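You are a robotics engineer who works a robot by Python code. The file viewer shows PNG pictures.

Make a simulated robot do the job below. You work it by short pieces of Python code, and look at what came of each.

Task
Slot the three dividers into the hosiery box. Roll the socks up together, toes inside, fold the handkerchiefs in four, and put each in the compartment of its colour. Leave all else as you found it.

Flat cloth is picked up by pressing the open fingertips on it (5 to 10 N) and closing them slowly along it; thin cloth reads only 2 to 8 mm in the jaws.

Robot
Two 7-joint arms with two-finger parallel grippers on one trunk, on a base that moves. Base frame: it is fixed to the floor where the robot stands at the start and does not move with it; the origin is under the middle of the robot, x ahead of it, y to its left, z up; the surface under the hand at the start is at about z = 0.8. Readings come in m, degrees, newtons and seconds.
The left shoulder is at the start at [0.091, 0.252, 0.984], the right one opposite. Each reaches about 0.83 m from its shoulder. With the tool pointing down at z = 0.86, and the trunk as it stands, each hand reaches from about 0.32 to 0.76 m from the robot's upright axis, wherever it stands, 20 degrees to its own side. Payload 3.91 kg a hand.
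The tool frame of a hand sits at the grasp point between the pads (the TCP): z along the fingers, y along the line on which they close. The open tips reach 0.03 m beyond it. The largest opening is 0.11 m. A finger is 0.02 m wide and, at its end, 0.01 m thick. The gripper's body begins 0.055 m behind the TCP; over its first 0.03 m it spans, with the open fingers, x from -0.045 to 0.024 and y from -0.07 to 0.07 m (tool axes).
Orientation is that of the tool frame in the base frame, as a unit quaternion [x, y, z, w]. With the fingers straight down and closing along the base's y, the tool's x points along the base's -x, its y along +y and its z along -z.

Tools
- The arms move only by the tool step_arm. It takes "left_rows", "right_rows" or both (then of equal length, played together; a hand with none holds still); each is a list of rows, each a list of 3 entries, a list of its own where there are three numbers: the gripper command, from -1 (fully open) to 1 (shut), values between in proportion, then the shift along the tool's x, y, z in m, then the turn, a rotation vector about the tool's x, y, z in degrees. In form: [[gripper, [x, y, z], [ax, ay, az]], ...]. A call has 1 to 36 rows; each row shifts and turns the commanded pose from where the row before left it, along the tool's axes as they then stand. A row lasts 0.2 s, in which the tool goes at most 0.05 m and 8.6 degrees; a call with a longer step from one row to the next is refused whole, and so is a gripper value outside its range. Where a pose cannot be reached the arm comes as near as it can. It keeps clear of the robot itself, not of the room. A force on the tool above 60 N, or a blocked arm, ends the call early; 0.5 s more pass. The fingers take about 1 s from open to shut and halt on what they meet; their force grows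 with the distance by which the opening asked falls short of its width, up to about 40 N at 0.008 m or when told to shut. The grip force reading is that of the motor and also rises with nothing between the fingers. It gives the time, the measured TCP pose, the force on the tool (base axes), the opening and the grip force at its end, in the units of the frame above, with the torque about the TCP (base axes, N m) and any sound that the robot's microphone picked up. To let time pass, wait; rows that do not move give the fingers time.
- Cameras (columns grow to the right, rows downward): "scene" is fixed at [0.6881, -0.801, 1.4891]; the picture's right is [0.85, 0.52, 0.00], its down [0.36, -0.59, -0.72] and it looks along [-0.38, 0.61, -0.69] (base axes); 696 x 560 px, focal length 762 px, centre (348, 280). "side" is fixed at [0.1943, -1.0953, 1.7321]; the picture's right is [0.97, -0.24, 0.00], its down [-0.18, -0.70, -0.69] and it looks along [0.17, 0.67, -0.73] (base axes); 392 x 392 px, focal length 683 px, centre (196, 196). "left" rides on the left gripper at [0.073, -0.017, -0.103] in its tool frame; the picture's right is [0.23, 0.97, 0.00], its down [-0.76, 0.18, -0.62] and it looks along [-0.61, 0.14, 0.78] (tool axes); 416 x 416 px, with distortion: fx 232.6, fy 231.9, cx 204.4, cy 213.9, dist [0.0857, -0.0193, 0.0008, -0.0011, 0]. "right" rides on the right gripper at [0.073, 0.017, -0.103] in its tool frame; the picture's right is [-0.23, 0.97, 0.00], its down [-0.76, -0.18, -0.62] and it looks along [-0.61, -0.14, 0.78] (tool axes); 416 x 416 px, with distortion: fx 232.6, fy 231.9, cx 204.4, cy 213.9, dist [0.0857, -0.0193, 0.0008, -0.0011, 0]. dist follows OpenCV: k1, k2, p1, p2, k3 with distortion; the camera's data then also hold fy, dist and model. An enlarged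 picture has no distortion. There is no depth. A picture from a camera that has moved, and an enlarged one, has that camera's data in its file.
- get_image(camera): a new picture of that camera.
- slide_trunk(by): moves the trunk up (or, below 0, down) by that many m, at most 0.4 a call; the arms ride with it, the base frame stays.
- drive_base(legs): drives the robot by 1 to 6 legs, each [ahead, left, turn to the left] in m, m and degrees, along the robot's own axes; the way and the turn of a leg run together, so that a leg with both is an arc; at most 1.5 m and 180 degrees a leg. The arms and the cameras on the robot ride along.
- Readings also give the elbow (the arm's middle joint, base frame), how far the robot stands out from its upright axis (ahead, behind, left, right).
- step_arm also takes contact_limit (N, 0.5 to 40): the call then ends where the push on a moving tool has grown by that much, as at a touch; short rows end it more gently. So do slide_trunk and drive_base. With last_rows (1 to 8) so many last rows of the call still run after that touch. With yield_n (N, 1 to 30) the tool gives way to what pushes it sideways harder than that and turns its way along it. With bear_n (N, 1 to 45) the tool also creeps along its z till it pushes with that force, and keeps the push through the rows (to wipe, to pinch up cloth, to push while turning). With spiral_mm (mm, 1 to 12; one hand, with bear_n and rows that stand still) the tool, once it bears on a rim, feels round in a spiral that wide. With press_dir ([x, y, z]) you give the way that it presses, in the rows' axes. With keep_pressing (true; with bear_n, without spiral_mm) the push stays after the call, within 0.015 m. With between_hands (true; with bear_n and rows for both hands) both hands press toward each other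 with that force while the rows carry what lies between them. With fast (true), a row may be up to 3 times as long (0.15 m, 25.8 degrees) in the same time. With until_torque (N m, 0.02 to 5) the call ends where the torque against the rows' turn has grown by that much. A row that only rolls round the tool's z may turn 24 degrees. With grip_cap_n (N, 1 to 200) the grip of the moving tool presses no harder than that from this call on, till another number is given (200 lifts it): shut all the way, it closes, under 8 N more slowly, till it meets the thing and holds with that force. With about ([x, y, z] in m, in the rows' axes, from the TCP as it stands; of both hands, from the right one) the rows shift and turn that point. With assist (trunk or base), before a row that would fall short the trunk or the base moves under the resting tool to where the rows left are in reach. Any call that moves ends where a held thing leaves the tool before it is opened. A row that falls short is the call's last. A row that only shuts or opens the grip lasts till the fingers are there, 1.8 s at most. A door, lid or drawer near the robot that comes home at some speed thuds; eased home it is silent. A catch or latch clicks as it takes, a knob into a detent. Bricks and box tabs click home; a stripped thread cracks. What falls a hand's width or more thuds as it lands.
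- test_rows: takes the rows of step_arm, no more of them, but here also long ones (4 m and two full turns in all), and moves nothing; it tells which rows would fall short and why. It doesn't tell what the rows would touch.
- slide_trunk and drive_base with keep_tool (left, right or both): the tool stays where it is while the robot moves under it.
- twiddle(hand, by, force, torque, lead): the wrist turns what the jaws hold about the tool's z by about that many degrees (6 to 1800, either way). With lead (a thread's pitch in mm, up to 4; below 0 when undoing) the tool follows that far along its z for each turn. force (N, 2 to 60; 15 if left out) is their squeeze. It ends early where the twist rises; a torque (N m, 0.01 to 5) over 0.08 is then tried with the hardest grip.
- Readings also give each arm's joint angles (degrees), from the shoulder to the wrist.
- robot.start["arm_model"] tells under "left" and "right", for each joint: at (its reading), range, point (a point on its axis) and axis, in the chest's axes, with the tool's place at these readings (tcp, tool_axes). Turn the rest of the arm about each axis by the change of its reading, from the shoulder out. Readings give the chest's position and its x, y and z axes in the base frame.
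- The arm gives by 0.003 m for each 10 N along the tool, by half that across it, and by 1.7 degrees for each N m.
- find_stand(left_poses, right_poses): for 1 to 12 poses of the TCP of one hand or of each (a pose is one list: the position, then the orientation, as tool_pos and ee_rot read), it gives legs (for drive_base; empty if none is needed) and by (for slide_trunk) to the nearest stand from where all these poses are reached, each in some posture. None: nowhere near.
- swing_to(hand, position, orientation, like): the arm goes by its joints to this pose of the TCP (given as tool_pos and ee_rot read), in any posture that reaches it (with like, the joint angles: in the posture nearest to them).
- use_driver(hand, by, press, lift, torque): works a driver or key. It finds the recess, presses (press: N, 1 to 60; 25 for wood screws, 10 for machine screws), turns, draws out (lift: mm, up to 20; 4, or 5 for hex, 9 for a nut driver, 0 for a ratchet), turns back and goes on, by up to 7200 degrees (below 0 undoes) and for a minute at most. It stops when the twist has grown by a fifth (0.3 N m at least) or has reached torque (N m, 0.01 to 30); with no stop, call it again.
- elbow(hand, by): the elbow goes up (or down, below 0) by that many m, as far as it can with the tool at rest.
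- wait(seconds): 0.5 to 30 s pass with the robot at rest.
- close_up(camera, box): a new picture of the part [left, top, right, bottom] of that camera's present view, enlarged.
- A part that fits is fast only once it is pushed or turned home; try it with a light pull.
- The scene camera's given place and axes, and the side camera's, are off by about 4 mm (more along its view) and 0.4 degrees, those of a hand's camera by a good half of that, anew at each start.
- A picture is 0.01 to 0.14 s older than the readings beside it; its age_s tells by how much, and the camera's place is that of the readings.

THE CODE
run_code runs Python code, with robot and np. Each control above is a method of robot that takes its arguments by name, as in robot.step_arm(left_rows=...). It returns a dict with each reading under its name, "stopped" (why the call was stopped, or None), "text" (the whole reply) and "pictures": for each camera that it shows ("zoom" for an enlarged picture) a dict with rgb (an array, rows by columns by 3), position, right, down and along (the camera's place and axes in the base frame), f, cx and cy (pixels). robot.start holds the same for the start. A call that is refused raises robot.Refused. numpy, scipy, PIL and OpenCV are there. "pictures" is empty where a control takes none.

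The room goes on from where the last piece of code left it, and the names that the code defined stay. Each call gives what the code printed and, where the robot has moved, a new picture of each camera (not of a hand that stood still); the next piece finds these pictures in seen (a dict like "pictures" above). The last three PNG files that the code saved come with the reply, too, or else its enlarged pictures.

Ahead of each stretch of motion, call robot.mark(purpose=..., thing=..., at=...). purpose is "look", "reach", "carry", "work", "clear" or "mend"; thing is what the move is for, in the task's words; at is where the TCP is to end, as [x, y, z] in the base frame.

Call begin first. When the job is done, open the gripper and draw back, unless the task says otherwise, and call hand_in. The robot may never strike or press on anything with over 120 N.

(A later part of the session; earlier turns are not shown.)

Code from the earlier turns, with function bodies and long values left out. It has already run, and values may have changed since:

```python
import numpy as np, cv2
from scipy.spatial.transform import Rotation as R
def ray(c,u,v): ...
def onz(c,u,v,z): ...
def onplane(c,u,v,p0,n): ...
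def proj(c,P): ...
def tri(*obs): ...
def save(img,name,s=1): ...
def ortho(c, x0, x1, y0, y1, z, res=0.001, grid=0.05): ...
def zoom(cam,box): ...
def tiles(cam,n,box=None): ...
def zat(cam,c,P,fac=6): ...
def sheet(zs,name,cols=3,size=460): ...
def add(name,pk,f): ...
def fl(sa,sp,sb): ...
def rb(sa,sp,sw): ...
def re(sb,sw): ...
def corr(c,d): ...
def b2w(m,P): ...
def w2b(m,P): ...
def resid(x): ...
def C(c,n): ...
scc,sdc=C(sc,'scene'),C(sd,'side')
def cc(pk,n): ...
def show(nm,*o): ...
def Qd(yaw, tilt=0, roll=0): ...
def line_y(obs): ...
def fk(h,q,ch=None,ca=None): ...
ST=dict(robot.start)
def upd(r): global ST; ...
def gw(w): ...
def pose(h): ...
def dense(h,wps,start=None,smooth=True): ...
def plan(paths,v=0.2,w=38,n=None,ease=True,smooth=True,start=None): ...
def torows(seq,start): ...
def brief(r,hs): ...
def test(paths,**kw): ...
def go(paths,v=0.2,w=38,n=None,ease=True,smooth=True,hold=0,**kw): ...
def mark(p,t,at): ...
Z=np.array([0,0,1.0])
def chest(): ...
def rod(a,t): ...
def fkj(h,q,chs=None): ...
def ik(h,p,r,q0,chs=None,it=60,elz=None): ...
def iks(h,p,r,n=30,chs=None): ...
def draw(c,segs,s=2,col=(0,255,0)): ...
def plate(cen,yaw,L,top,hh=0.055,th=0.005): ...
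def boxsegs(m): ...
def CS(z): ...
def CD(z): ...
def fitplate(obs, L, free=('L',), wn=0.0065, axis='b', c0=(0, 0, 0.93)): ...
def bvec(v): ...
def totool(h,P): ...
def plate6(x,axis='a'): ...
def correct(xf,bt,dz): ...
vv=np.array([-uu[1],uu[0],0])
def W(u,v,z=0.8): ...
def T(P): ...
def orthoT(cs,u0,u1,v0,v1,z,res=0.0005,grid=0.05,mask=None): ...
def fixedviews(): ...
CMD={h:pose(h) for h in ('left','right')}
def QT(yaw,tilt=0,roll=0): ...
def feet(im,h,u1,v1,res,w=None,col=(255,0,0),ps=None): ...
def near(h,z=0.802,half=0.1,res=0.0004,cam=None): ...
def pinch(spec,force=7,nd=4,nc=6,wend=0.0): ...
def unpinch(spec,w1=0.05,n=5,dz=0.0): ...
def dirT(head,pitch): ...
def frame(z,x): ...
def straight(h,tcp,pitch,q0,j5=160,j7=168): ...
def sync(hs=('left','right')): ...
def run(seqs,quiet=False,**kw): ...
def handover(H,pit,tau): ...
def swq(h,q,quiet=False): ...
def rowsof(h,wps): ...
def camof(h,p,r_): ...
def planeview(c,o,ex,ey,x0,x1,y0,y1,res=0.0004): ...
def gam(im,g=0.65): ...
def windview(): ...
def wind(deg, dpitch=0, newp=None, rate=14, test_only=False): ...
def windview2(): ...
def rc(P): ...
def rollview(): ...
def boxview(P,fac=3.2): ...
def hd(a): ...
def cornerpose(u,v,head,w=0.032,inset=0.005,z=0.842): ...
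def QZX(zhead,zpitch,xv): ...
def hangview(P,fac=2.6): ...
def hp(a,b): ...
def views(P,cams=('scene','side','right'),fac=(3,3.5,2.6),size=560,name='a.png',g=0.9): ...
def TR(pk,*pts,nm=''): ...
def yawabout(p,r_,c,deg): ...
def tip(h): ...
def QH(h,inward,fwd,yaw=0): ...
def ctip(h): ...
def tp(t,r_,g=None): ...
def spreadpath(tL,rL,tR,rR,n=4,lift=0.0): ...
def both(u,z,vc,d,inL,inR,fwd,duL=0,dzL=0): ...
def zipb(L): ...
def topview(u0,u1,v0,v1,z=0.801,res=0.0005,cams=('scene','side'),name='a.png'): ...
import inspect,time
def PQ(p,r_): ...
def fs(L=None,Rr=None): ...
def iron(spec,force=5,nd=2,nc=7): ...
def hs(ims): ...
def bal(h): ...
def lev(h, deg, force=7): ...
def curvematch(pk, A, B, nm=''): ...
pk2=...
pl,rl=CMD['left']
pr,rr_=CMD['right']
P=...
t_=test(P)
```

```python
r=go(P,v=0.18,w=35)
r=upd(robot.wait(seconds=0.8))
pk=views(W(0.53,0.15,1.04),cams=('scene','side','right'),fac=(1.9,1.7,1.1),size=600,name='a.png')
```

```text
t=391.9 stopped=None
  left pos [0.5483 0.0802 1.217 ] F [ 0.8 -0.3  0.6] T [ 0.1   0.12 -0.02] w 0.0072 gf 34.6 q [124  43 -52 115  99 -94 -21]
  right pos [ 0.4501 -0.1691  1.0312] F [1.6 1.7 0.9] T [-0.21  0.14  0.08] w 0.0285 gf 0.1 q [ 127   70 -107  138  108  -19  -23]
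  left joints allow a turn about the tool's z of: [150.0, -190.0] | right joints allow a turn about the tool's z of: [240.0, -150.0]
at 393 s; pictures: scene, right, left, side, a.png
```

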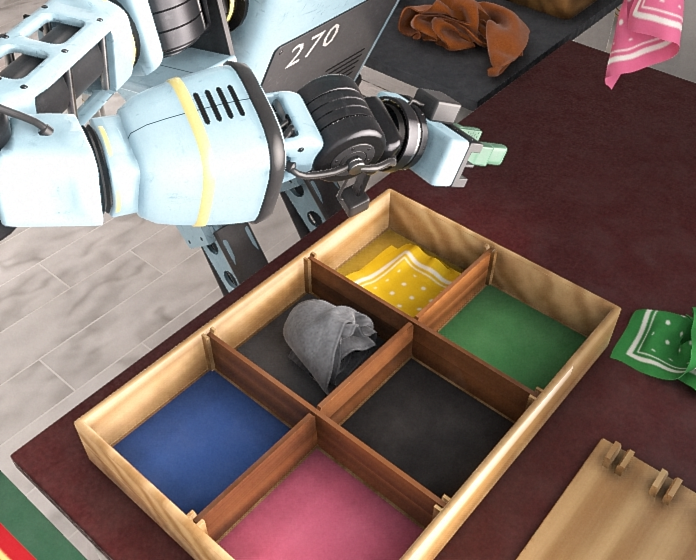

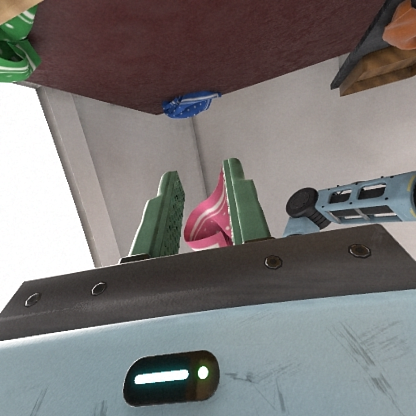

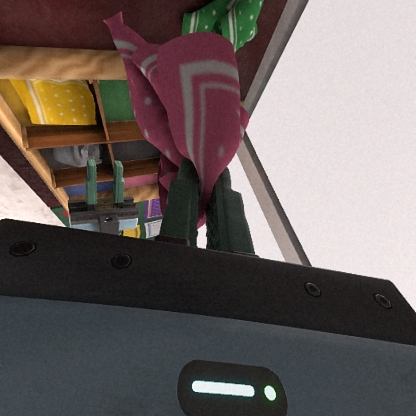

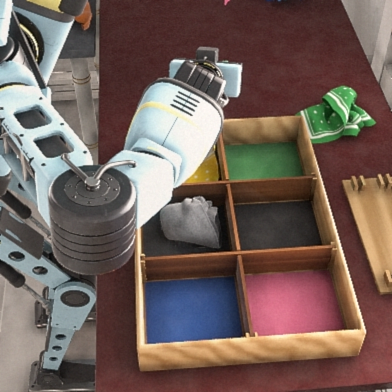

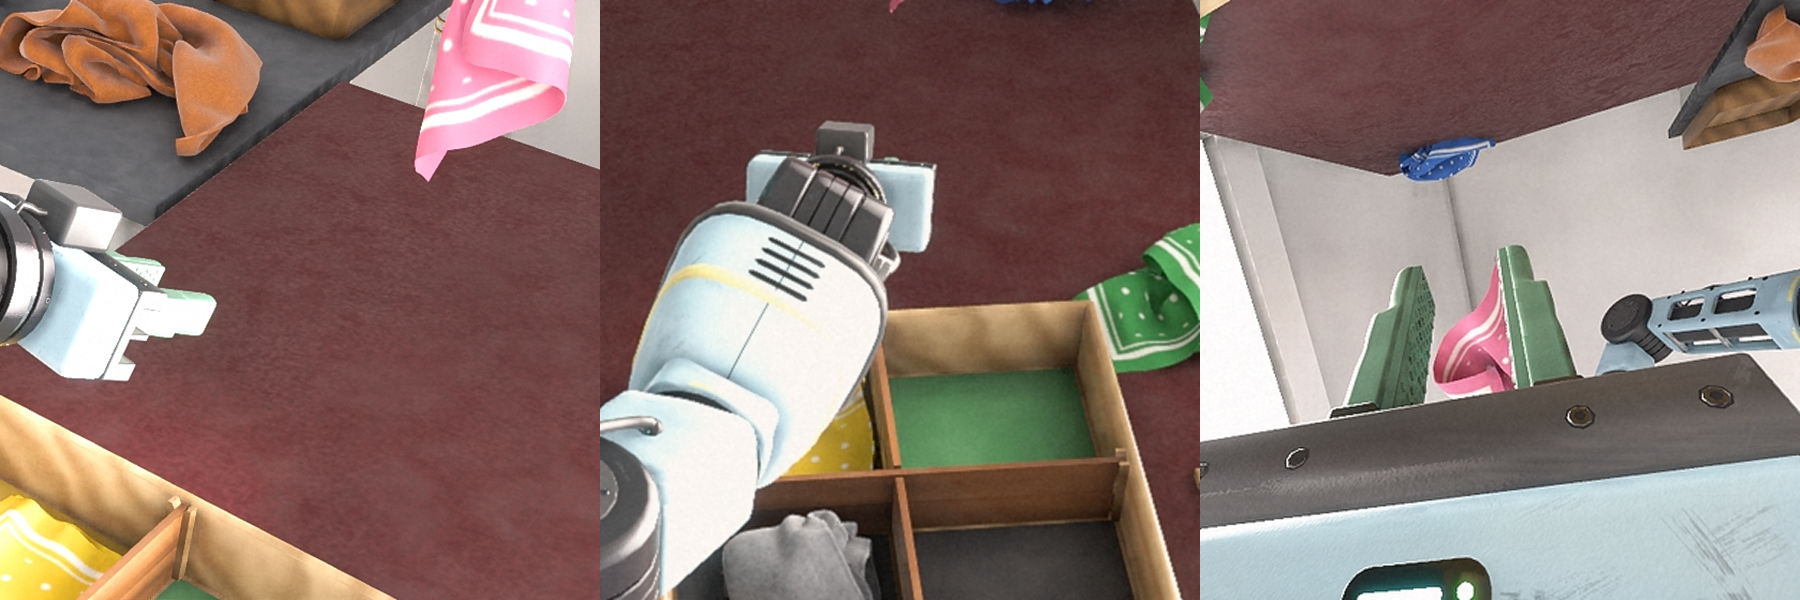

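```python
pk=views(W(0.51,0.13,1.04),cams=('scene','side','left','right'),fac=(4,5,2.6,3),size=480,name='a.png')
```

```text
at 393 s; pictures: a.png
```

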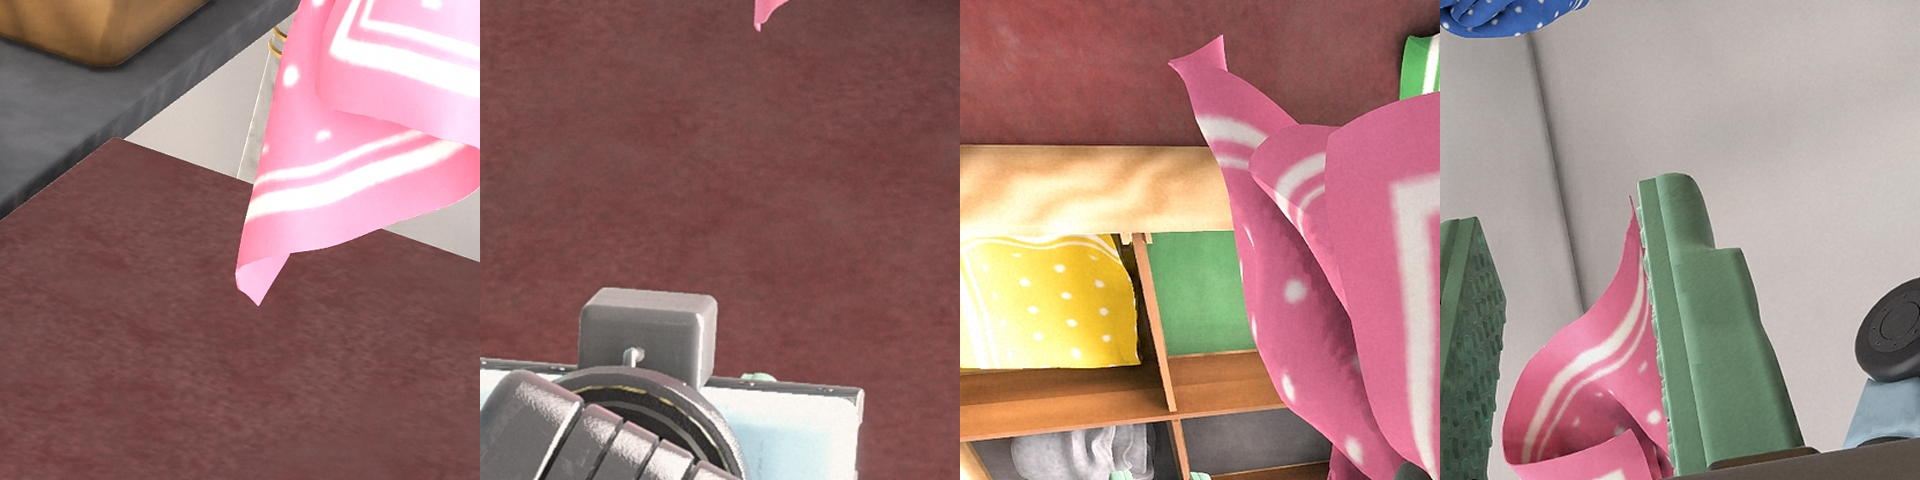

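```python
TR(pk,(258,305),(1222,36),nm='tip');TR(pk,(258,305),(1222,36),(758,31),nm='tip3');TR(pk,(238,285),(1169,64),nm='curl')
z=zoom('scene',[576,0,696,100]);z2=zoom('left',[90,0,290,200]);z3=zoom('right',[160,150,270,260]);save(hs([z['rgb'],cv2.resize(gam(z2['rgb'],0.7),(560,560)),cv2.resize(z3['rgb'],(560,560))]),'b.png')
print(T(tip('left')))
```

```text
tip [0.5239 0.1373 1.009 ] [0.0023, 0.0023]
tip3 [0.5236 0.1373 1.0087] [0.002, 0.0026, 0.0007]
curl [0.5114 0.1341 1.0149] [0.0022, 0.0022]
[0.5413 0.1482 1.1923]
at 393 s; pictures: b.png
```

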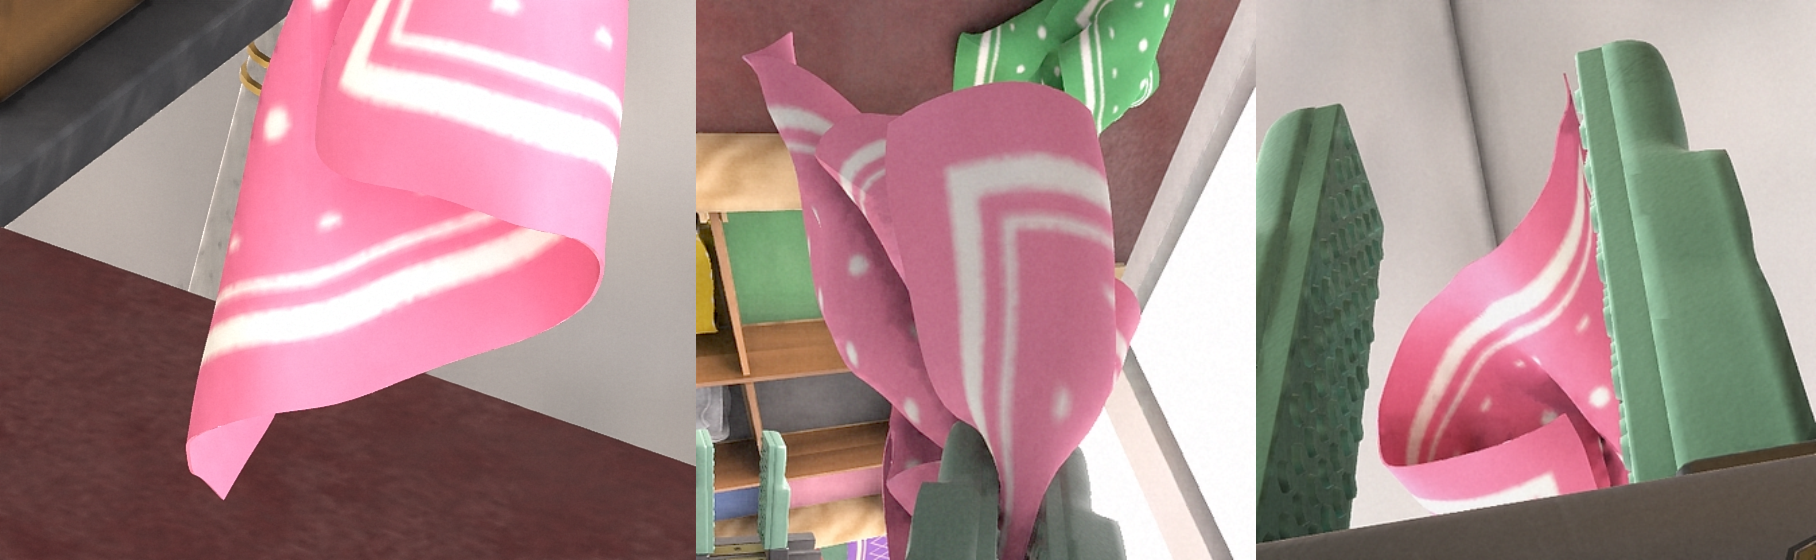

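```python
zs_=CS(zoom('scene',[596,0,696,80]));zr_=zoom('right',[170,200,250,280]);zl_=zoom('left',[90,0,290,200])
def panel(zs,size=640,name='a.png',g=0.85):
    ims=[];off=[0]
    for z in zs:
        im=z['rgb'];s=size/im.shape[0];ims.append(cv2.resize(im,(int(im.shape[1]*s),size),interpolation=cv2.INTER_CUBIC));off.append(off[-1]+ims[-1].shape[1])
    save(gam(np.hstack(ims),g),name)
    def pick(u,v):
        k=max(i for i in range(len(zs)) if u>=off[i]);s=zs[k]['rgb'].shape[0]/size
        return (zs[k],((u-off[k]+0.5)*s-0.5,(v+0.5)*s-0.5)[0],(v+0.5)*s-0.5)
    pick.zs=zs;return pick
pk=panel([zs_,zr_,zl_],600)
```

```text
at 393 s; pictures: a.png
```

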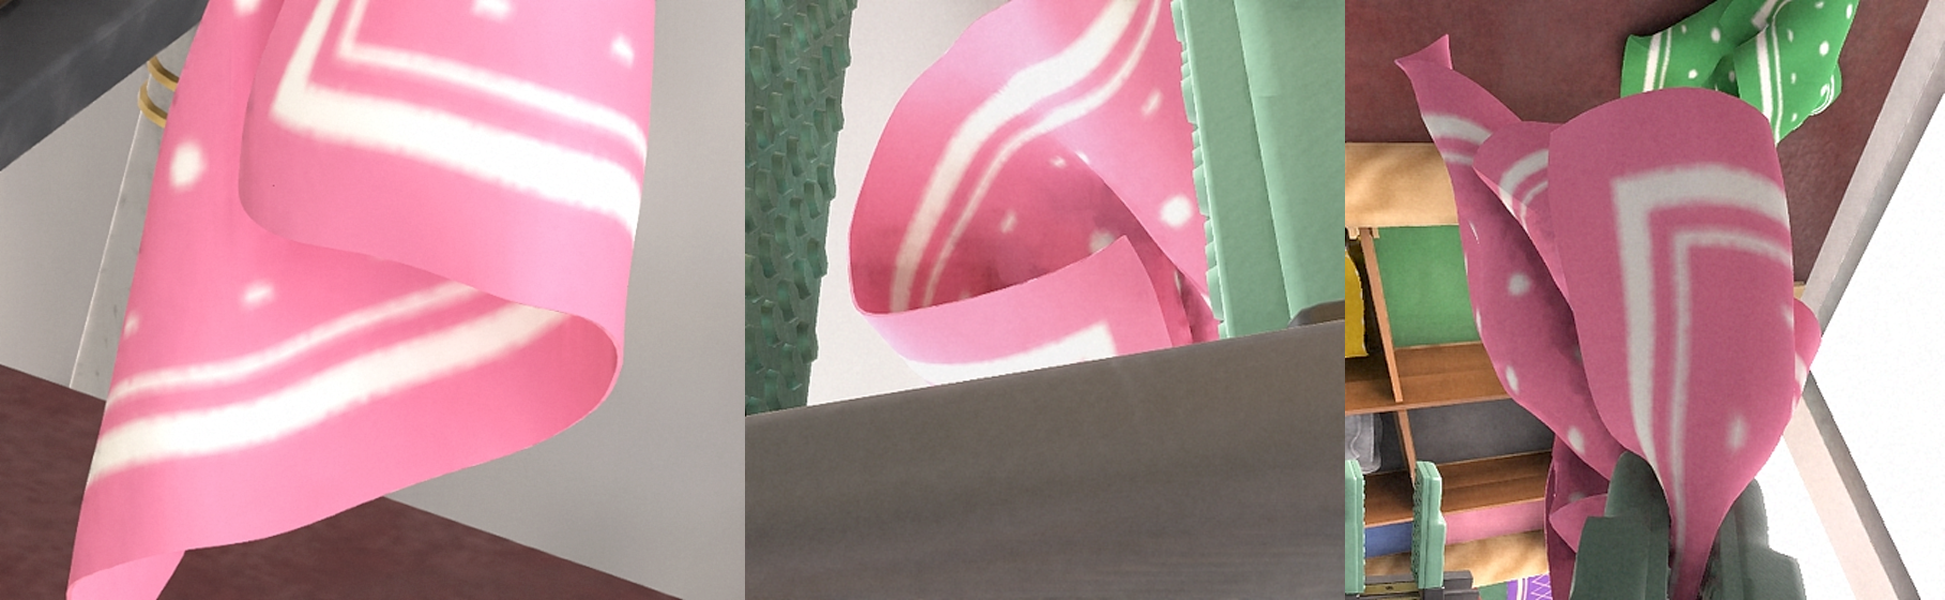

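```python
E=TR(pk,(245,205),(1127,235),nm='E tip');Es=TR(pk,(272,118),(1106,324),nm='E stripe');TR(pk,(185,163),(1177,212),nm='dot behind');TR(pk,(257,293),(1151,100),nm='dot2')
_=curvematch(pk,[(330,243),(420,268),(510,297),(590,325),(620,360)],[(1127,235),(1060,273),(980,298),(910,312),(865,312),(850,280),(850,230),(880,140)],'E edge')
_=curvematch(pk,[(570,420),(450,470),(330,520),(200,548),(100,562)],[(850,280),(850,230),(880,140),(930,60),(1000,10)],'low edge')
print(T(tip('left')))
```

```text
E tip [0.5358 0.0918 1.1106] [0.0023, 0.0023]
E stripe [0.5398 0.0839 1.1265] [0.001, 0.001]
dot behind [0.5251 0.0973 1.1098] [0.0003, 0.0003]
dot2 [0.5333 0.1129 1.0889] [0.0031, 0.0031]
E edge (330, 243) [997. 293.] [0.556 0.075 1.116] 0.0
E edge (420, 268) [930. 308.] [0.57  0.073 1.117] 0.0
E edge (510, 297) [872. 312.] [0.583 0.073 1.117] 0.0001
E edge (590, 325) [850. 270.] [0.592 0.084 1.112] 0.0
E edge (620, 360) [859. 204.] [0.593 0.097 1.102] 0.0
low edge (570, 420) [928.  63.] [0.582 0.122 1.079] 0.0001
low edge (450, 470) [911.  90.] [0.575 0.097 1.079] 0.0
low edge (330, 520) [880. 140.] [0.57  0.068 1.081] 0.0
low edge (200, 548) [854. 219.] [0.562 0.038 1.087] 0.0
low edge (100, 562) [850. 268.] [0.555 0.021 1.089] 0.0
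[0.5413 0.1482 1.1923]
at 393 s; pictures: none, as the robot has not moved
```

```python
tl=tip('left');pl,rl=CMD['left']
def turnhang(psi,Enew,E):
    M=R.from_euler('z',psi,degrees=True);return (Enew+M.apply(CMD['left'][0]-E),M*CMD['left'][1],1.0)
for psi in (55,70):
  for En in (W(0.58,0.12,1.01),W(0.60,0.13,1.0)):
    wl=turnhang(psi,En,E);hdg=psi-15;rq=QZX(hdg,8,-Z);zr=rq.apply([0,0,1])
    wr0=tp(En-zr*0.06+Z*0.012,rq,gw(0.035));wr1=tp(En+zr*0.025+Z*0.012,rq,gw(0.035))
    print(psi,T(En),np.round(proj(scc,En)[0]),np.round(proj(sdc,En)[0]),test({'left':[wl,wl],'right':[wr0,wr1]})[:260])
```

```text
55 [0.58 0.12 1.01] [652. 111.] [255.   8.] every row is in reach
55 [0.6  0.13 1.  ] [669. 121.] [264.   9.] every row is in reach
70 [0.58 0.12 1.01] [652. 111.] [255.   8.] every row is in reach
70 [0.6  0.13 1.  ] [669. 121.] [264.   9.] every row is in reach
at 393 s; pictures: scene, side
```

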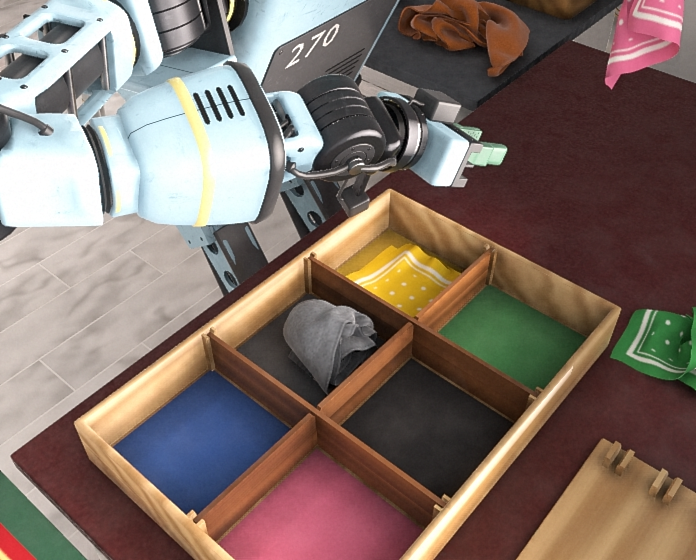

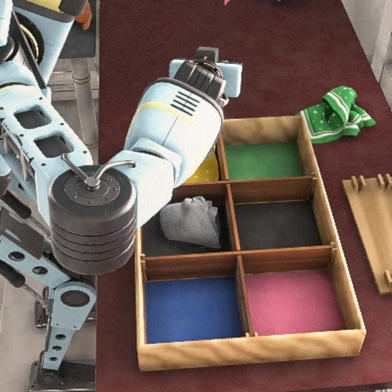

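```python
En=W(0.575,0.11,1.005);psi=65
mark('reach','pink handkerchief',En)
wl=turnhang(psi,En,E);rq=QZX(50,5,-Z);zr=rq.apply([0,0,1])
P={'left':[wl],'right':[tp(En-zr*0.07+Z*0.012,rq,gw(0.04))]}
t_=test(P);print(t_)
if 'every row' in t_:
    r=go(P,v=0.1,w=26)
    upd(robot.wait(seconds=0.6))
    pk=views(En+Z*0.0,cams=('scene','right','left'),fac=(4.5,2.6,1.6),size=620,name='a.png')
```

```text
every row is in reach
t=396.1 stopped=stopped in row 14 (right hand): the arm was blocked (forearm on something outside); the commanded pose is now the measured one
  left pos [0.5284 0.0608 1.1249] F [ 0.4 -0.5  0.7] T [0.05 0.12 0.04] w 0.0072 gf 34.8 q [ 137   34  -82  129   81 -101   53]
  right pos [ 0.5072 -0.0634  1.0157] F [1.6 1.2 1. ] T [-0.08  0.11  0.03] w 0.0405 gf 0.2 q [ 64  40 -62 136  -6 -32  54]
  left joints allow a turn about the tool's z of: [220.0, -120.0] | right joints allow a turn about the tool's z of: [200.0, -310.0] | the right forearm leant on something, up to 59 N | hardest press of base, trunk or arm so far: 59 N | stops so far: 1 | stopped in row 14 (right hand): the arm was blocked (forearm on something outside); the commanded pose is now the measured one
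at 397 s; hardest press of base, trunk or arm so far: 59 N; pictures: scene, right, left, side, a.png
```

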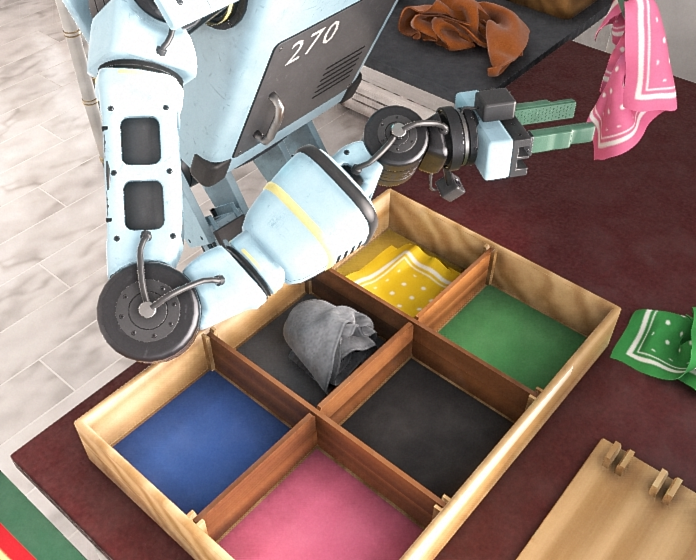

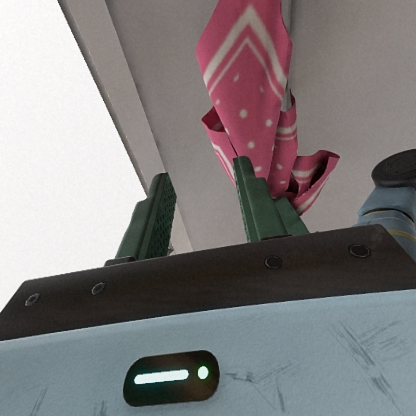

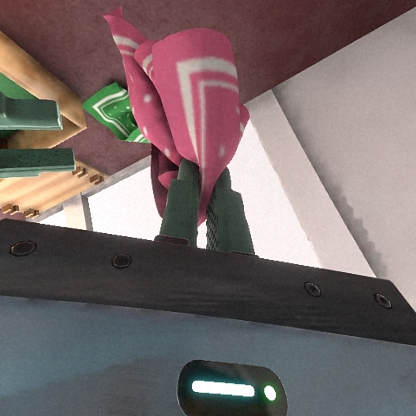

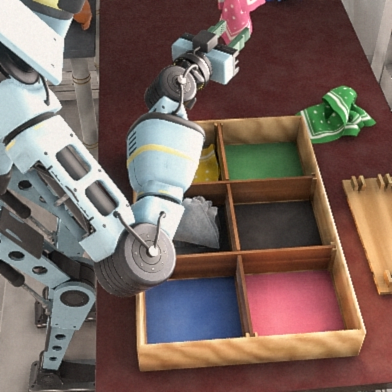

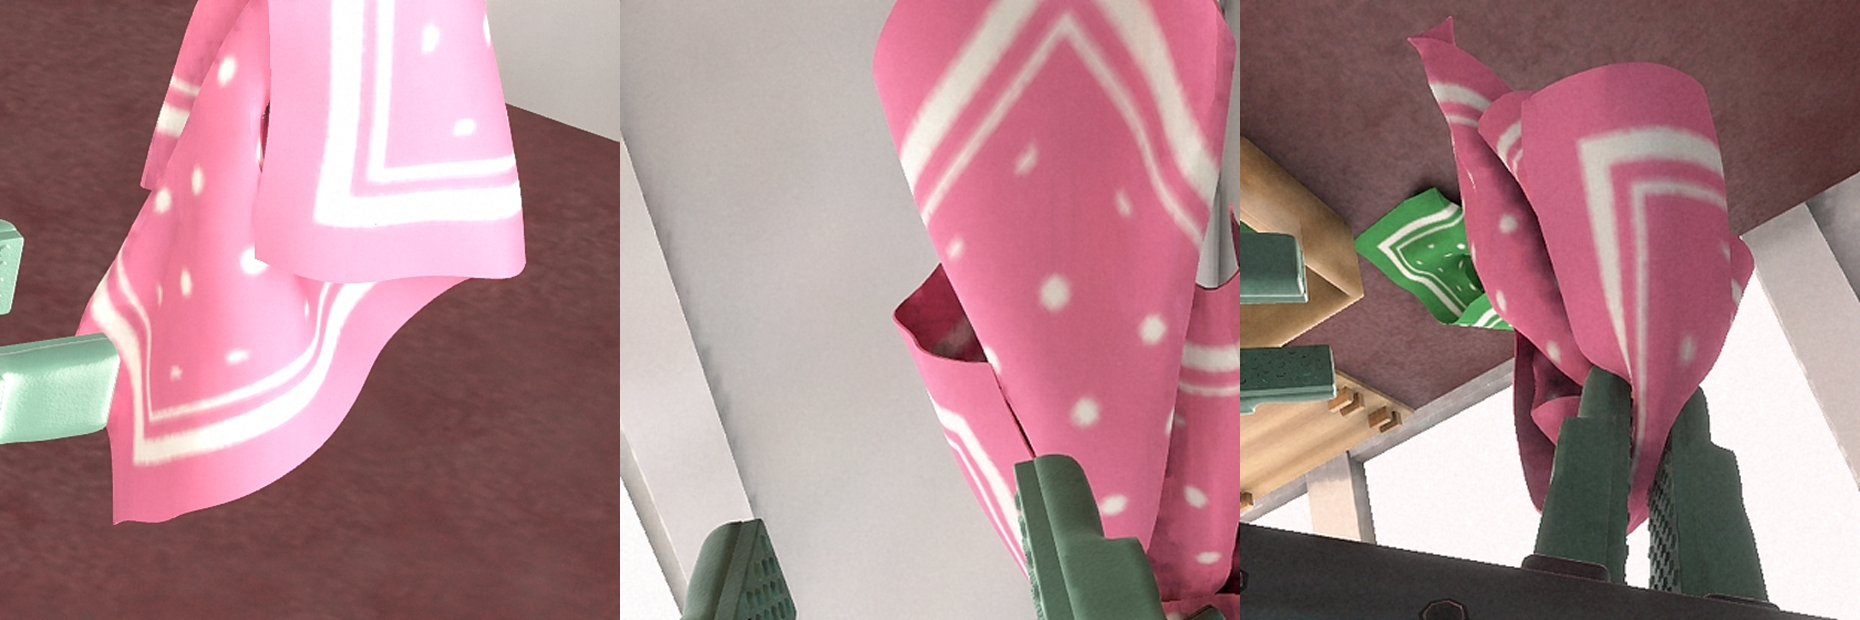

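```python
print(T(np.array(ST['right_elbow'])))
mark('mend','right elbow off the hosiery box',pose('right')[0])
r=upd(robot.elbow(hand='right',by=0.2));print(r['text'][-900:]);sync()
print(T(np.array(ST['right_elbow'])))
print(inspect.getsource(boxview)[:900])
ims=topview(0.28,0.70,-0.56,0.02,0.8046,0.0007,('scene','side'),'c.png')
```

```text
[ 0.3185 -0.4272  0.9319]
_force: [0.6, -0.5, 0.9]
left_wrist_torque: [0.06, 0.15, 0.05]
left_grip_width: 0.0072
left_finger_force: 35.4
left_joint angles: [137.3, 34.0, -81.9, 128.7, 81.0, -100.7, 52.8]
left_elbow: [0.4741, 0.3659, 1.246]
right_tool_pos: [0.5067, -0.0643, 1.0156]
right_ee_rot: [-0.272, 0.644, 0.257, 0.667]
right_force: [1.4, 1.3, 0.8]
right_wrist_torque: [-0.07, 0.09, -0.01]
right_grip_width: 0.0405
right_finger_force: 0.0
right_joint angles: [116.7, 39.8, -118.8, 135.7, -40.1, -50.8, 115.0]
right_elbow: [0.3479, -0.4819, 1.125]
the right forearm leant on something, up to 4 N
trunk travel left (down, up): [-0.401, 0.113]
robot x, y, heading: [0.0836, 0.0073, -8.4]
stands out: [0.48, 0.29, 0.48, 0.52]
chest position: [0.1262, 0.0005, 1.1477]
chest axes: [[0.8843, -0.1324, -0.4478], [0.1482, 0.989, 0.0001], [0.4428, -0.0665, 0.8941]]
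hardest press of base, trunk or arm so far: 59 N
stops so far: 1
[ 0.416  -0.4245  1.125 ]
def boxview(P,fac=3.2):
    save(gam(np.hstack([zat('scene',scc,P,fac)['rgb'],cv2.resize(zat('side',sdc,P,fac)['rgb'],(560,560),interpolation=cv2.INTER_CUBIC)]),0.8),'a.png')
at 399 s; hardest press of base, trunk or arm so far: 59 N; pictures: scene, side, c.png
```

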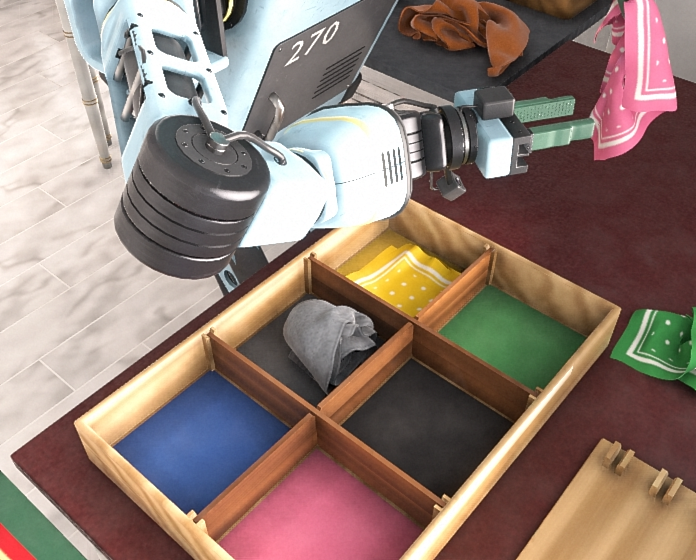

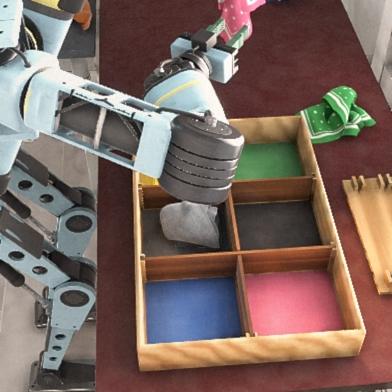

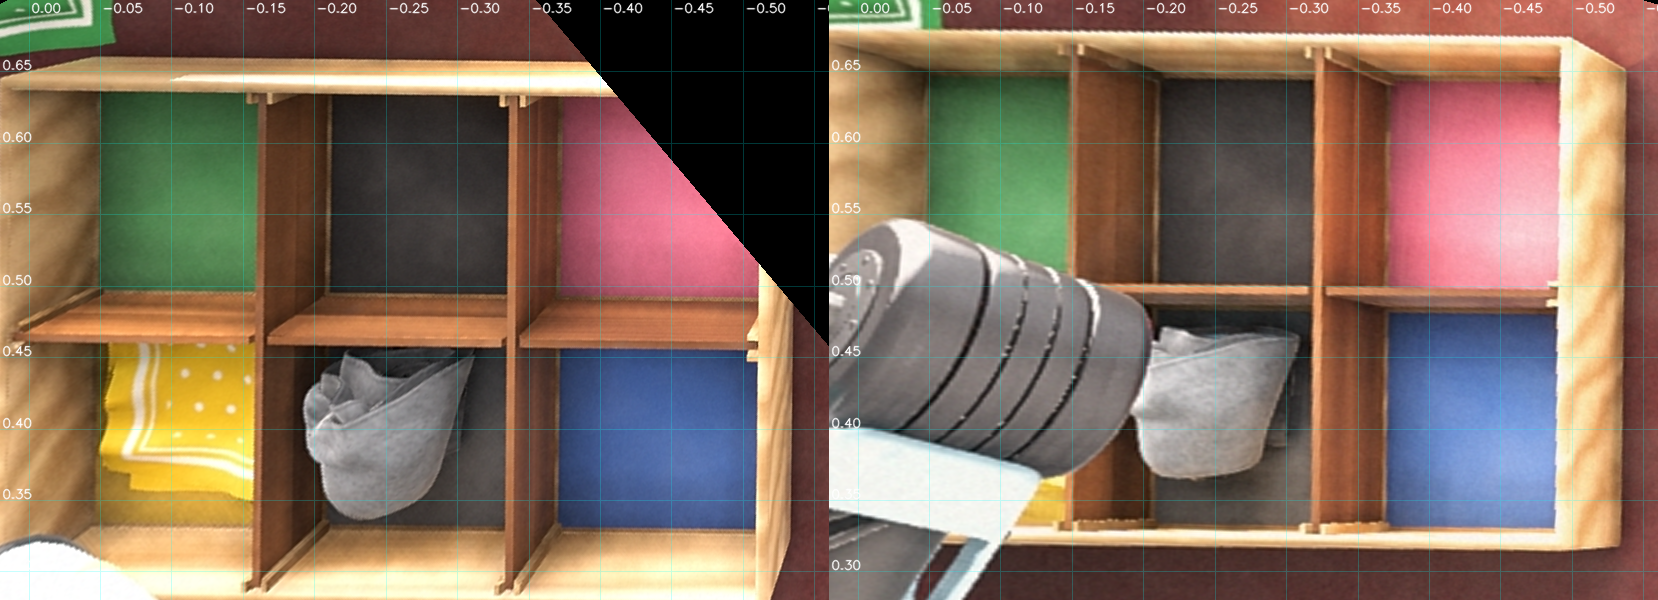

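```python
Lg=W(0.555,0.12,0.95)
zs_=CS(zoom('scene',[575,80,675,170]));zr_=zoom('right',[170,0,310,140]);zl_=zoom('left',[85,0,185,100]);zd_=CD(zoom('side',[200,0,270,70]))
pk=panel([zs_,zr_,zl_,zd_],470)
```

```text
at 399 s; hardest press of base, trunk or arm so far: 59 N; pictures: a.png
```

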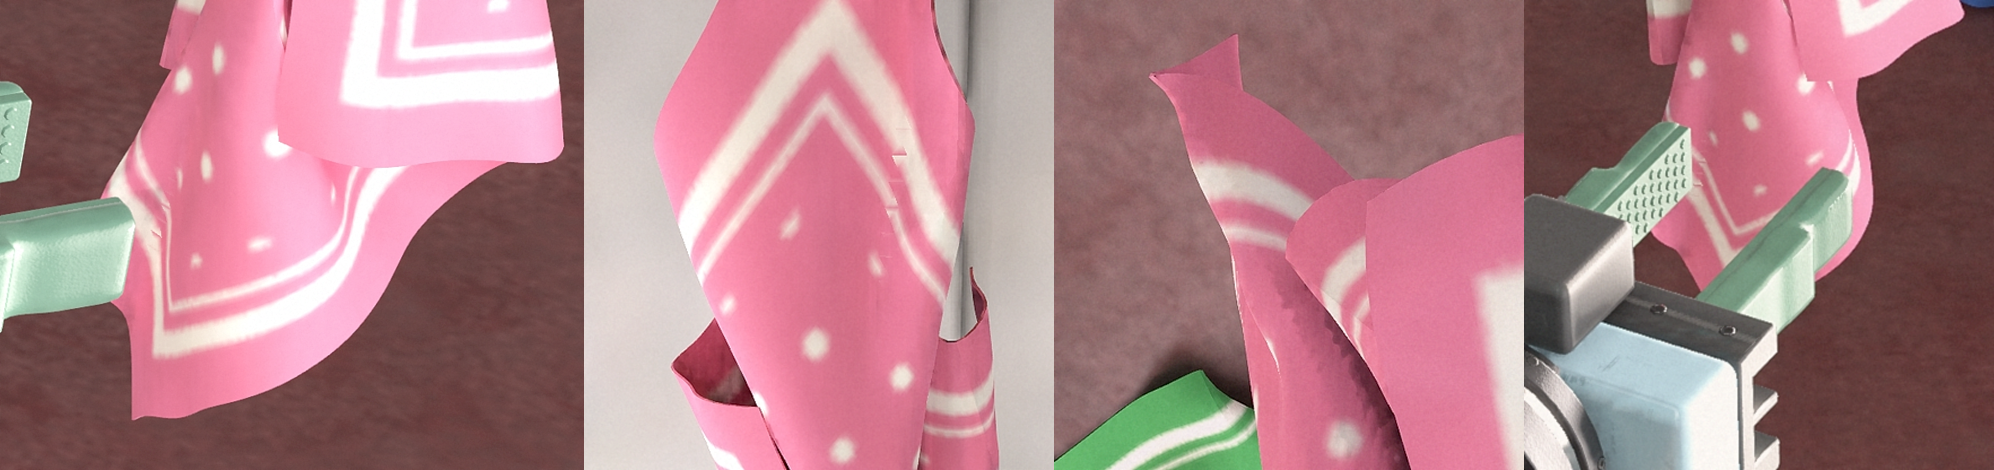

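```python
S1=TR(pk,(155,357),(832,2),nm='stripe out');S2=TR(pk,(171,308),(824,102),nm='stripe in');d1=TR(pk,(259,244),(789,225),nm='halfdot a');d2=TR(pk,(196,261),(877,265),nm='halfdot b');d3=TR(pk,(207,166),(816,344),(1750,121),nm='dot');d4=TR(pk,(179,183),(901,377),nm='dot')
TR(pk,(133,419),(1152,75),nm='tip?');TR(pk,(133,419),(1238,34),nm='tip??')
_=curvematch(pk,[(215,337),(280,315),(335,265),(355,215)],[(832,25),(790,80),(740,150),(700,215),(685,245)],'stripeA')
_=curvematch(pk,[(158,300),(155,250),(140,210),(120,180)],[(832,25),(870,80),(905,140),(925,200),(955,245)],'stripeB')
```

```text
stripe out [0.5347 0.1129 0.9403] [0.0013, 0.0013]
stripe in [0.5363 0.1108 0.9552] [0.0019, 0.0019]
halfdot a [0.5506 0.1151 0.9769] [0.0017, 0.0017]
halfdot b [0.5336 0.1092 0.9784] [0.0078, 0.0078]
dot [0.5375 0.1031 0.9987] [0.001, 0.0027, 0.0019]
dot [0.5261 0.1027 0.9994] [0.0083, 0.0083]
tip? [0.5288 0.1092 0.9223] [0.0056, 0.0056]
tip?? [0.5295 0.1235 0.9158] [0.0001, 0.0001]
stripeA (215, 337) [685. 245.] [0.556 0.083 0.972] 0.0006
stripeA (280, 315) [686. 244.] [0.566 0.096 0.975] 0.0013
stripeA (335, 265) [686. 244.] [0.573 0.108 0.98 ] 0.0053
stripeA (355, 215) [686. 244.] [0.574 0.114 0.985] 0.0102
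stripeB (158, 300) [874.  88.] [0.53  0.117 0.954] 0.0001
stripeB (155, 250) [907. 145.] [0.525 0.12  0.964] 0.0001
stripeB (140, 210) [926. 202.] [0.52  0.117 0.974] 0.0
stripeB (120, 180) [950. 238.] [0.514 0.116 0.98 ] 0.0
at 399 s; hardest press of base, trunk or arm so far: 59 N; pictures: none, as the robot has not moved
```

```python
Lt=W(0.5295,0.1215,0.918)
rq=QZX(50,14,-Z);zr=rq.apply([0,0,1]);tr=tip('right');print(T(tr))
tr2=W(0.535,0.035,1.045)
Ln=tr2+zr*0.075-Z*0.018
wl=turnhang(50,Ln,Lt);print(T(wl[0]),T(Ln))
P={'left':[wl],'right':[tp(tr2,rq,gw(0.036))]}
t_=test(P);print(t_)
def elb(): print('elbows',np.round(T(np.array(ST['left_elbow'])),3),np.round(T(np.array(ST['right_elbow'])),3))
```

```text
[0.5288 0.036  1.0163]
[0.5587 0.0889 1.2528] [0.5818 0.0907 1.0451]
every row is in reach
at 399 s; hardest press of base, trunk or arm so far: 59 N; pictures: scene, side
```

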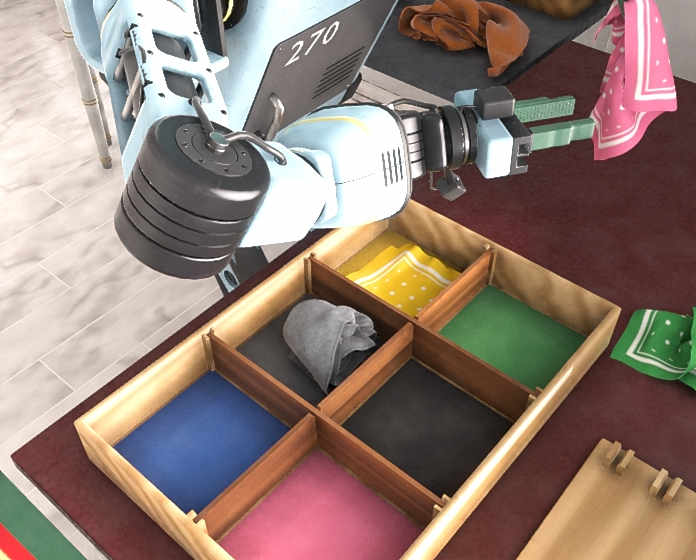

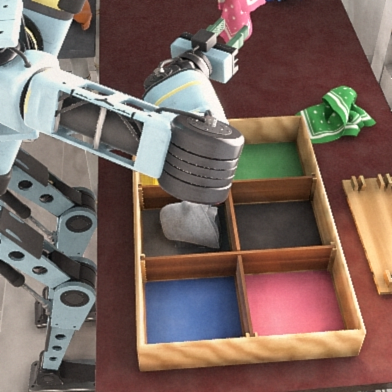

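```python
wm=turnhang(28,W(0.565,0.125,1.0),Lt)
P={'left':[wm,wl],'right':[tp(W(0.532,0.035,1.03),QZX(50,9,-Z),gw(0.038)),tp(tr2,rq,gw(0.036))]}
r=go(P,v=0.1,w=25);elb()
upd(robot.wait(seconds=0.6))
pk=views(Ln+Z*0.02,cams=('scene','right','left'),fac=(5,2.6,2.6),size=620,name='a.png')
```

```text
t=402.2 stopped=None
  left pos [0.5656 0.0036 1.2537] F [ 0.3 -0.7  1.1] T [-0.01  0.1   0.06] w 0.0069 gf 33.9 q [ 160    7  -98   81  103 -116   76]
  right pos [ 0.5119 -0.0641  1.0377] F [1.5 1.1 0.9] T [-0.04  0.07  0.02] w 0.0375 gf 0.2 q [ 110   39 -115  133  -54  -58  121]
  left joints allow a turn about the tool's z of: [240.0, -100.0] | right joints allow a turn about the tool's z of: [210.0, -310.0] | hardest press of base, trunk or arm so far: 59 N | stops so far: 1
elbows [0.388 0.281 1.364] [ 0.417 -0.42   1.094]
at 404 s; hardest press of base, trunk or arm so far: 59 N; pictures: scene, right, left, side, a.png
```

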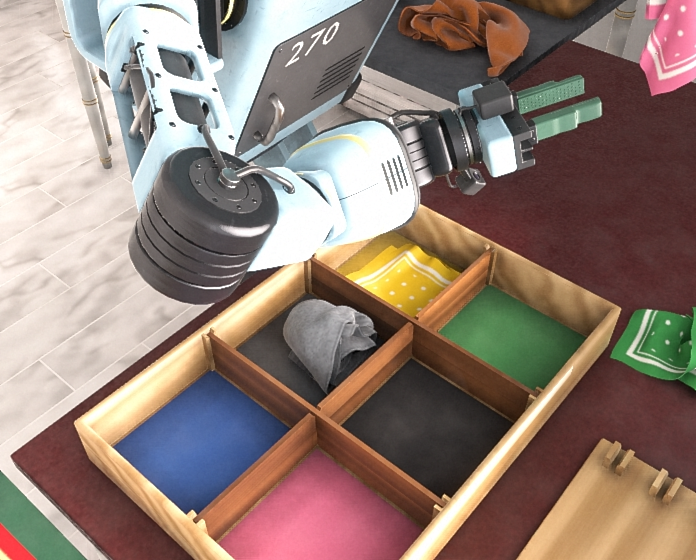

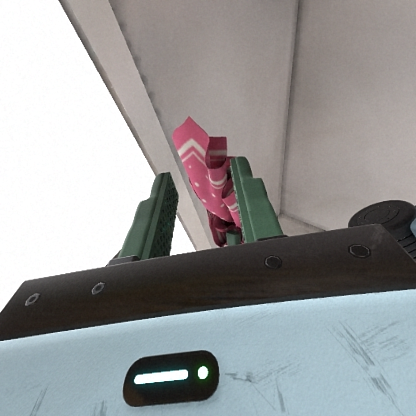

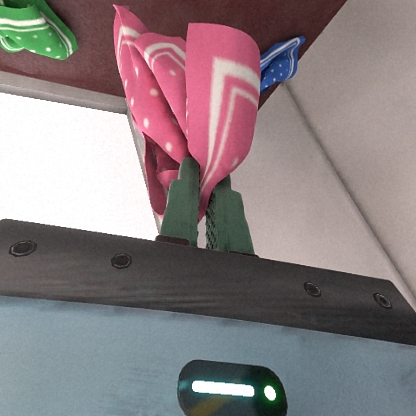

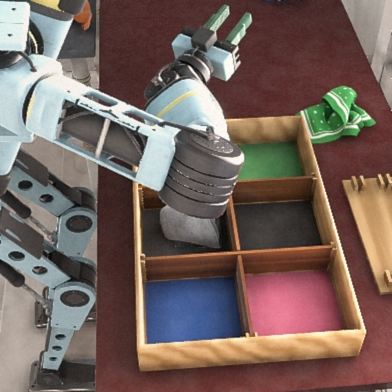

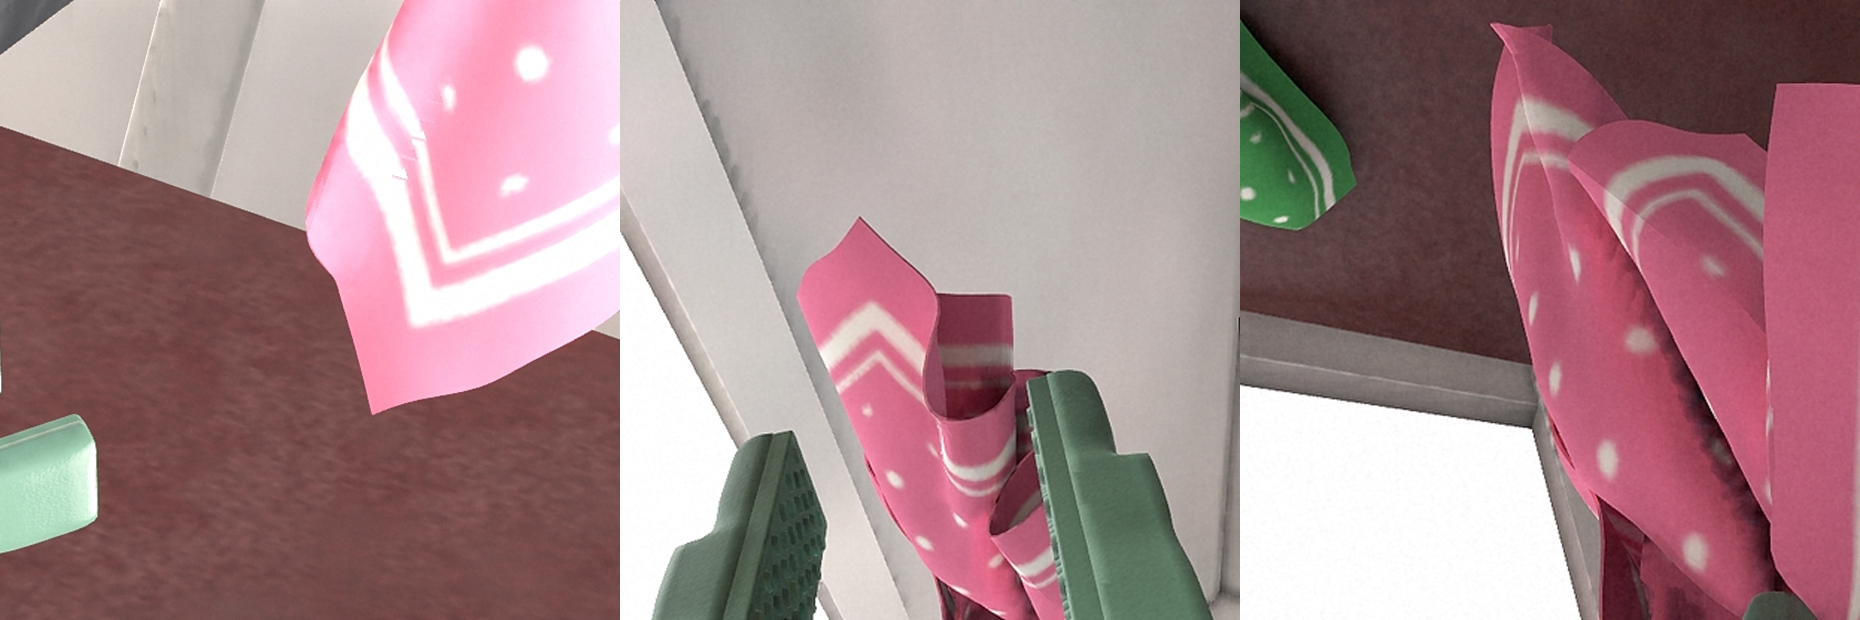

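```python
def tt(h,X): p,r_=pose(h);return np.round(r_.inv().apply(X-p),4)
X=TR(pk,(372,414),(860,217),nm='tip');print(tt('right',X))
print(tt('right',TR(pk,(412,325),(872,303),nm='stripe')),tt('right',TR(pk,(450,262),(878,353),nm='stripe in')))
for nm,A,B in (('B',[(355,345),(337,283),(315,250),(306,222)],[(860,217),(900,258),(930,282),(938,310),(928,350),(925,400),(950,418),(990,412)]),('A',[(420,398),(480,387),(540,358),(610,325)],[(860,217),(845,243),(810,268),(797,297),(815,345)])):
    for x in curvematch(pk,A,B,nm): print('    tool',tt('right',x))
```

```text
tip [0.5861 0.0851 1.044 ] [0.0029, 0.0029]
[ 0.0177 -0.0076  0.0989]
stripe [0.5889 0.0833 1.0655] [0.0029, 0.0029]
stripe in [0.5921 0.0829 1.0806] [0.0027, 0.0027]
[-0.003  -0.0109  0.1045] [-0.0173 -0.0137  0.1098]
B (355, 345) [928. 280.] [0.576 0.088 1.057] 0.0
B (337, 283) [926. 377.] [0.573 0.076 1.075] 0.0
B (315, 250) [942. 412.] [0.568 0.073 1.081] 0.0
B (306, 222) [968. 415.] [0.563 0.077 1.084] 0.0001
    tool [0.0038 0.0017 0.098 ]
    tool [-0.0157 -0.0031  0.0913]
    tool [-0.0233 -0.0012  0.0875]
    tool [-0.0259  0.0046  0.0883]
A (420, 398) [810. 333.] [0.597 0.068 1.063] 0.0001
A (480, 387) [805. 319.] [0.605 0.074 1.065] 0.0001
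A (540, 358) [807. 323.] [0.613 0.079 1.072] 0.0
A (610, 325) [807. 323.] [0.622 0.086 1.079] 0.0001
    tool [-0.0018 -0.0272  0.0972]
    tool [-0.0021 -0.0297  0.1077]
    tool [-0.0067 -0.032   0.1179]
    tool [-0.0111 -0.0346  0.1298]
at 404 s; hardest press of base, trunk or arm so far: 59 N; pictures: none, as the robot has not moved
```

```python
p,r_=CMD['right']
r=go({'right':[(p+r_.apply([0.005,-0.008,0.035]),r_,gw(0.04)),(p+r_.apply([0.006,-0.0085,0.079]),r_,gw(0.04))]},v=0.07);elb()
pk=views(tip('right'),cams=('scene','right','left'),fac=(5,2.6,2.6),size=620,name='a.png')
```

```text
t=405.6 stopped=None
  right pos [ 0.5767 -0.019   1.0509] F [1.5 1.  1.3] T [-0.08  0.09  0.03] w 0.0405 gf 0.1 q [ 112   28 -111  120  -48  -54  125]
  right joints allow a turn about the tool's z of: [200.0, -320.0] | hardest press of base, trunk or arm so far: 59 N | stops so far: 1
elbows [0.388 0.281 1.364] [ 0.448 -0.366  1.105]
at 406 s; hardest press of base, trunk or arm so far: 59 N; pictures: scene, right, side, a.png
```

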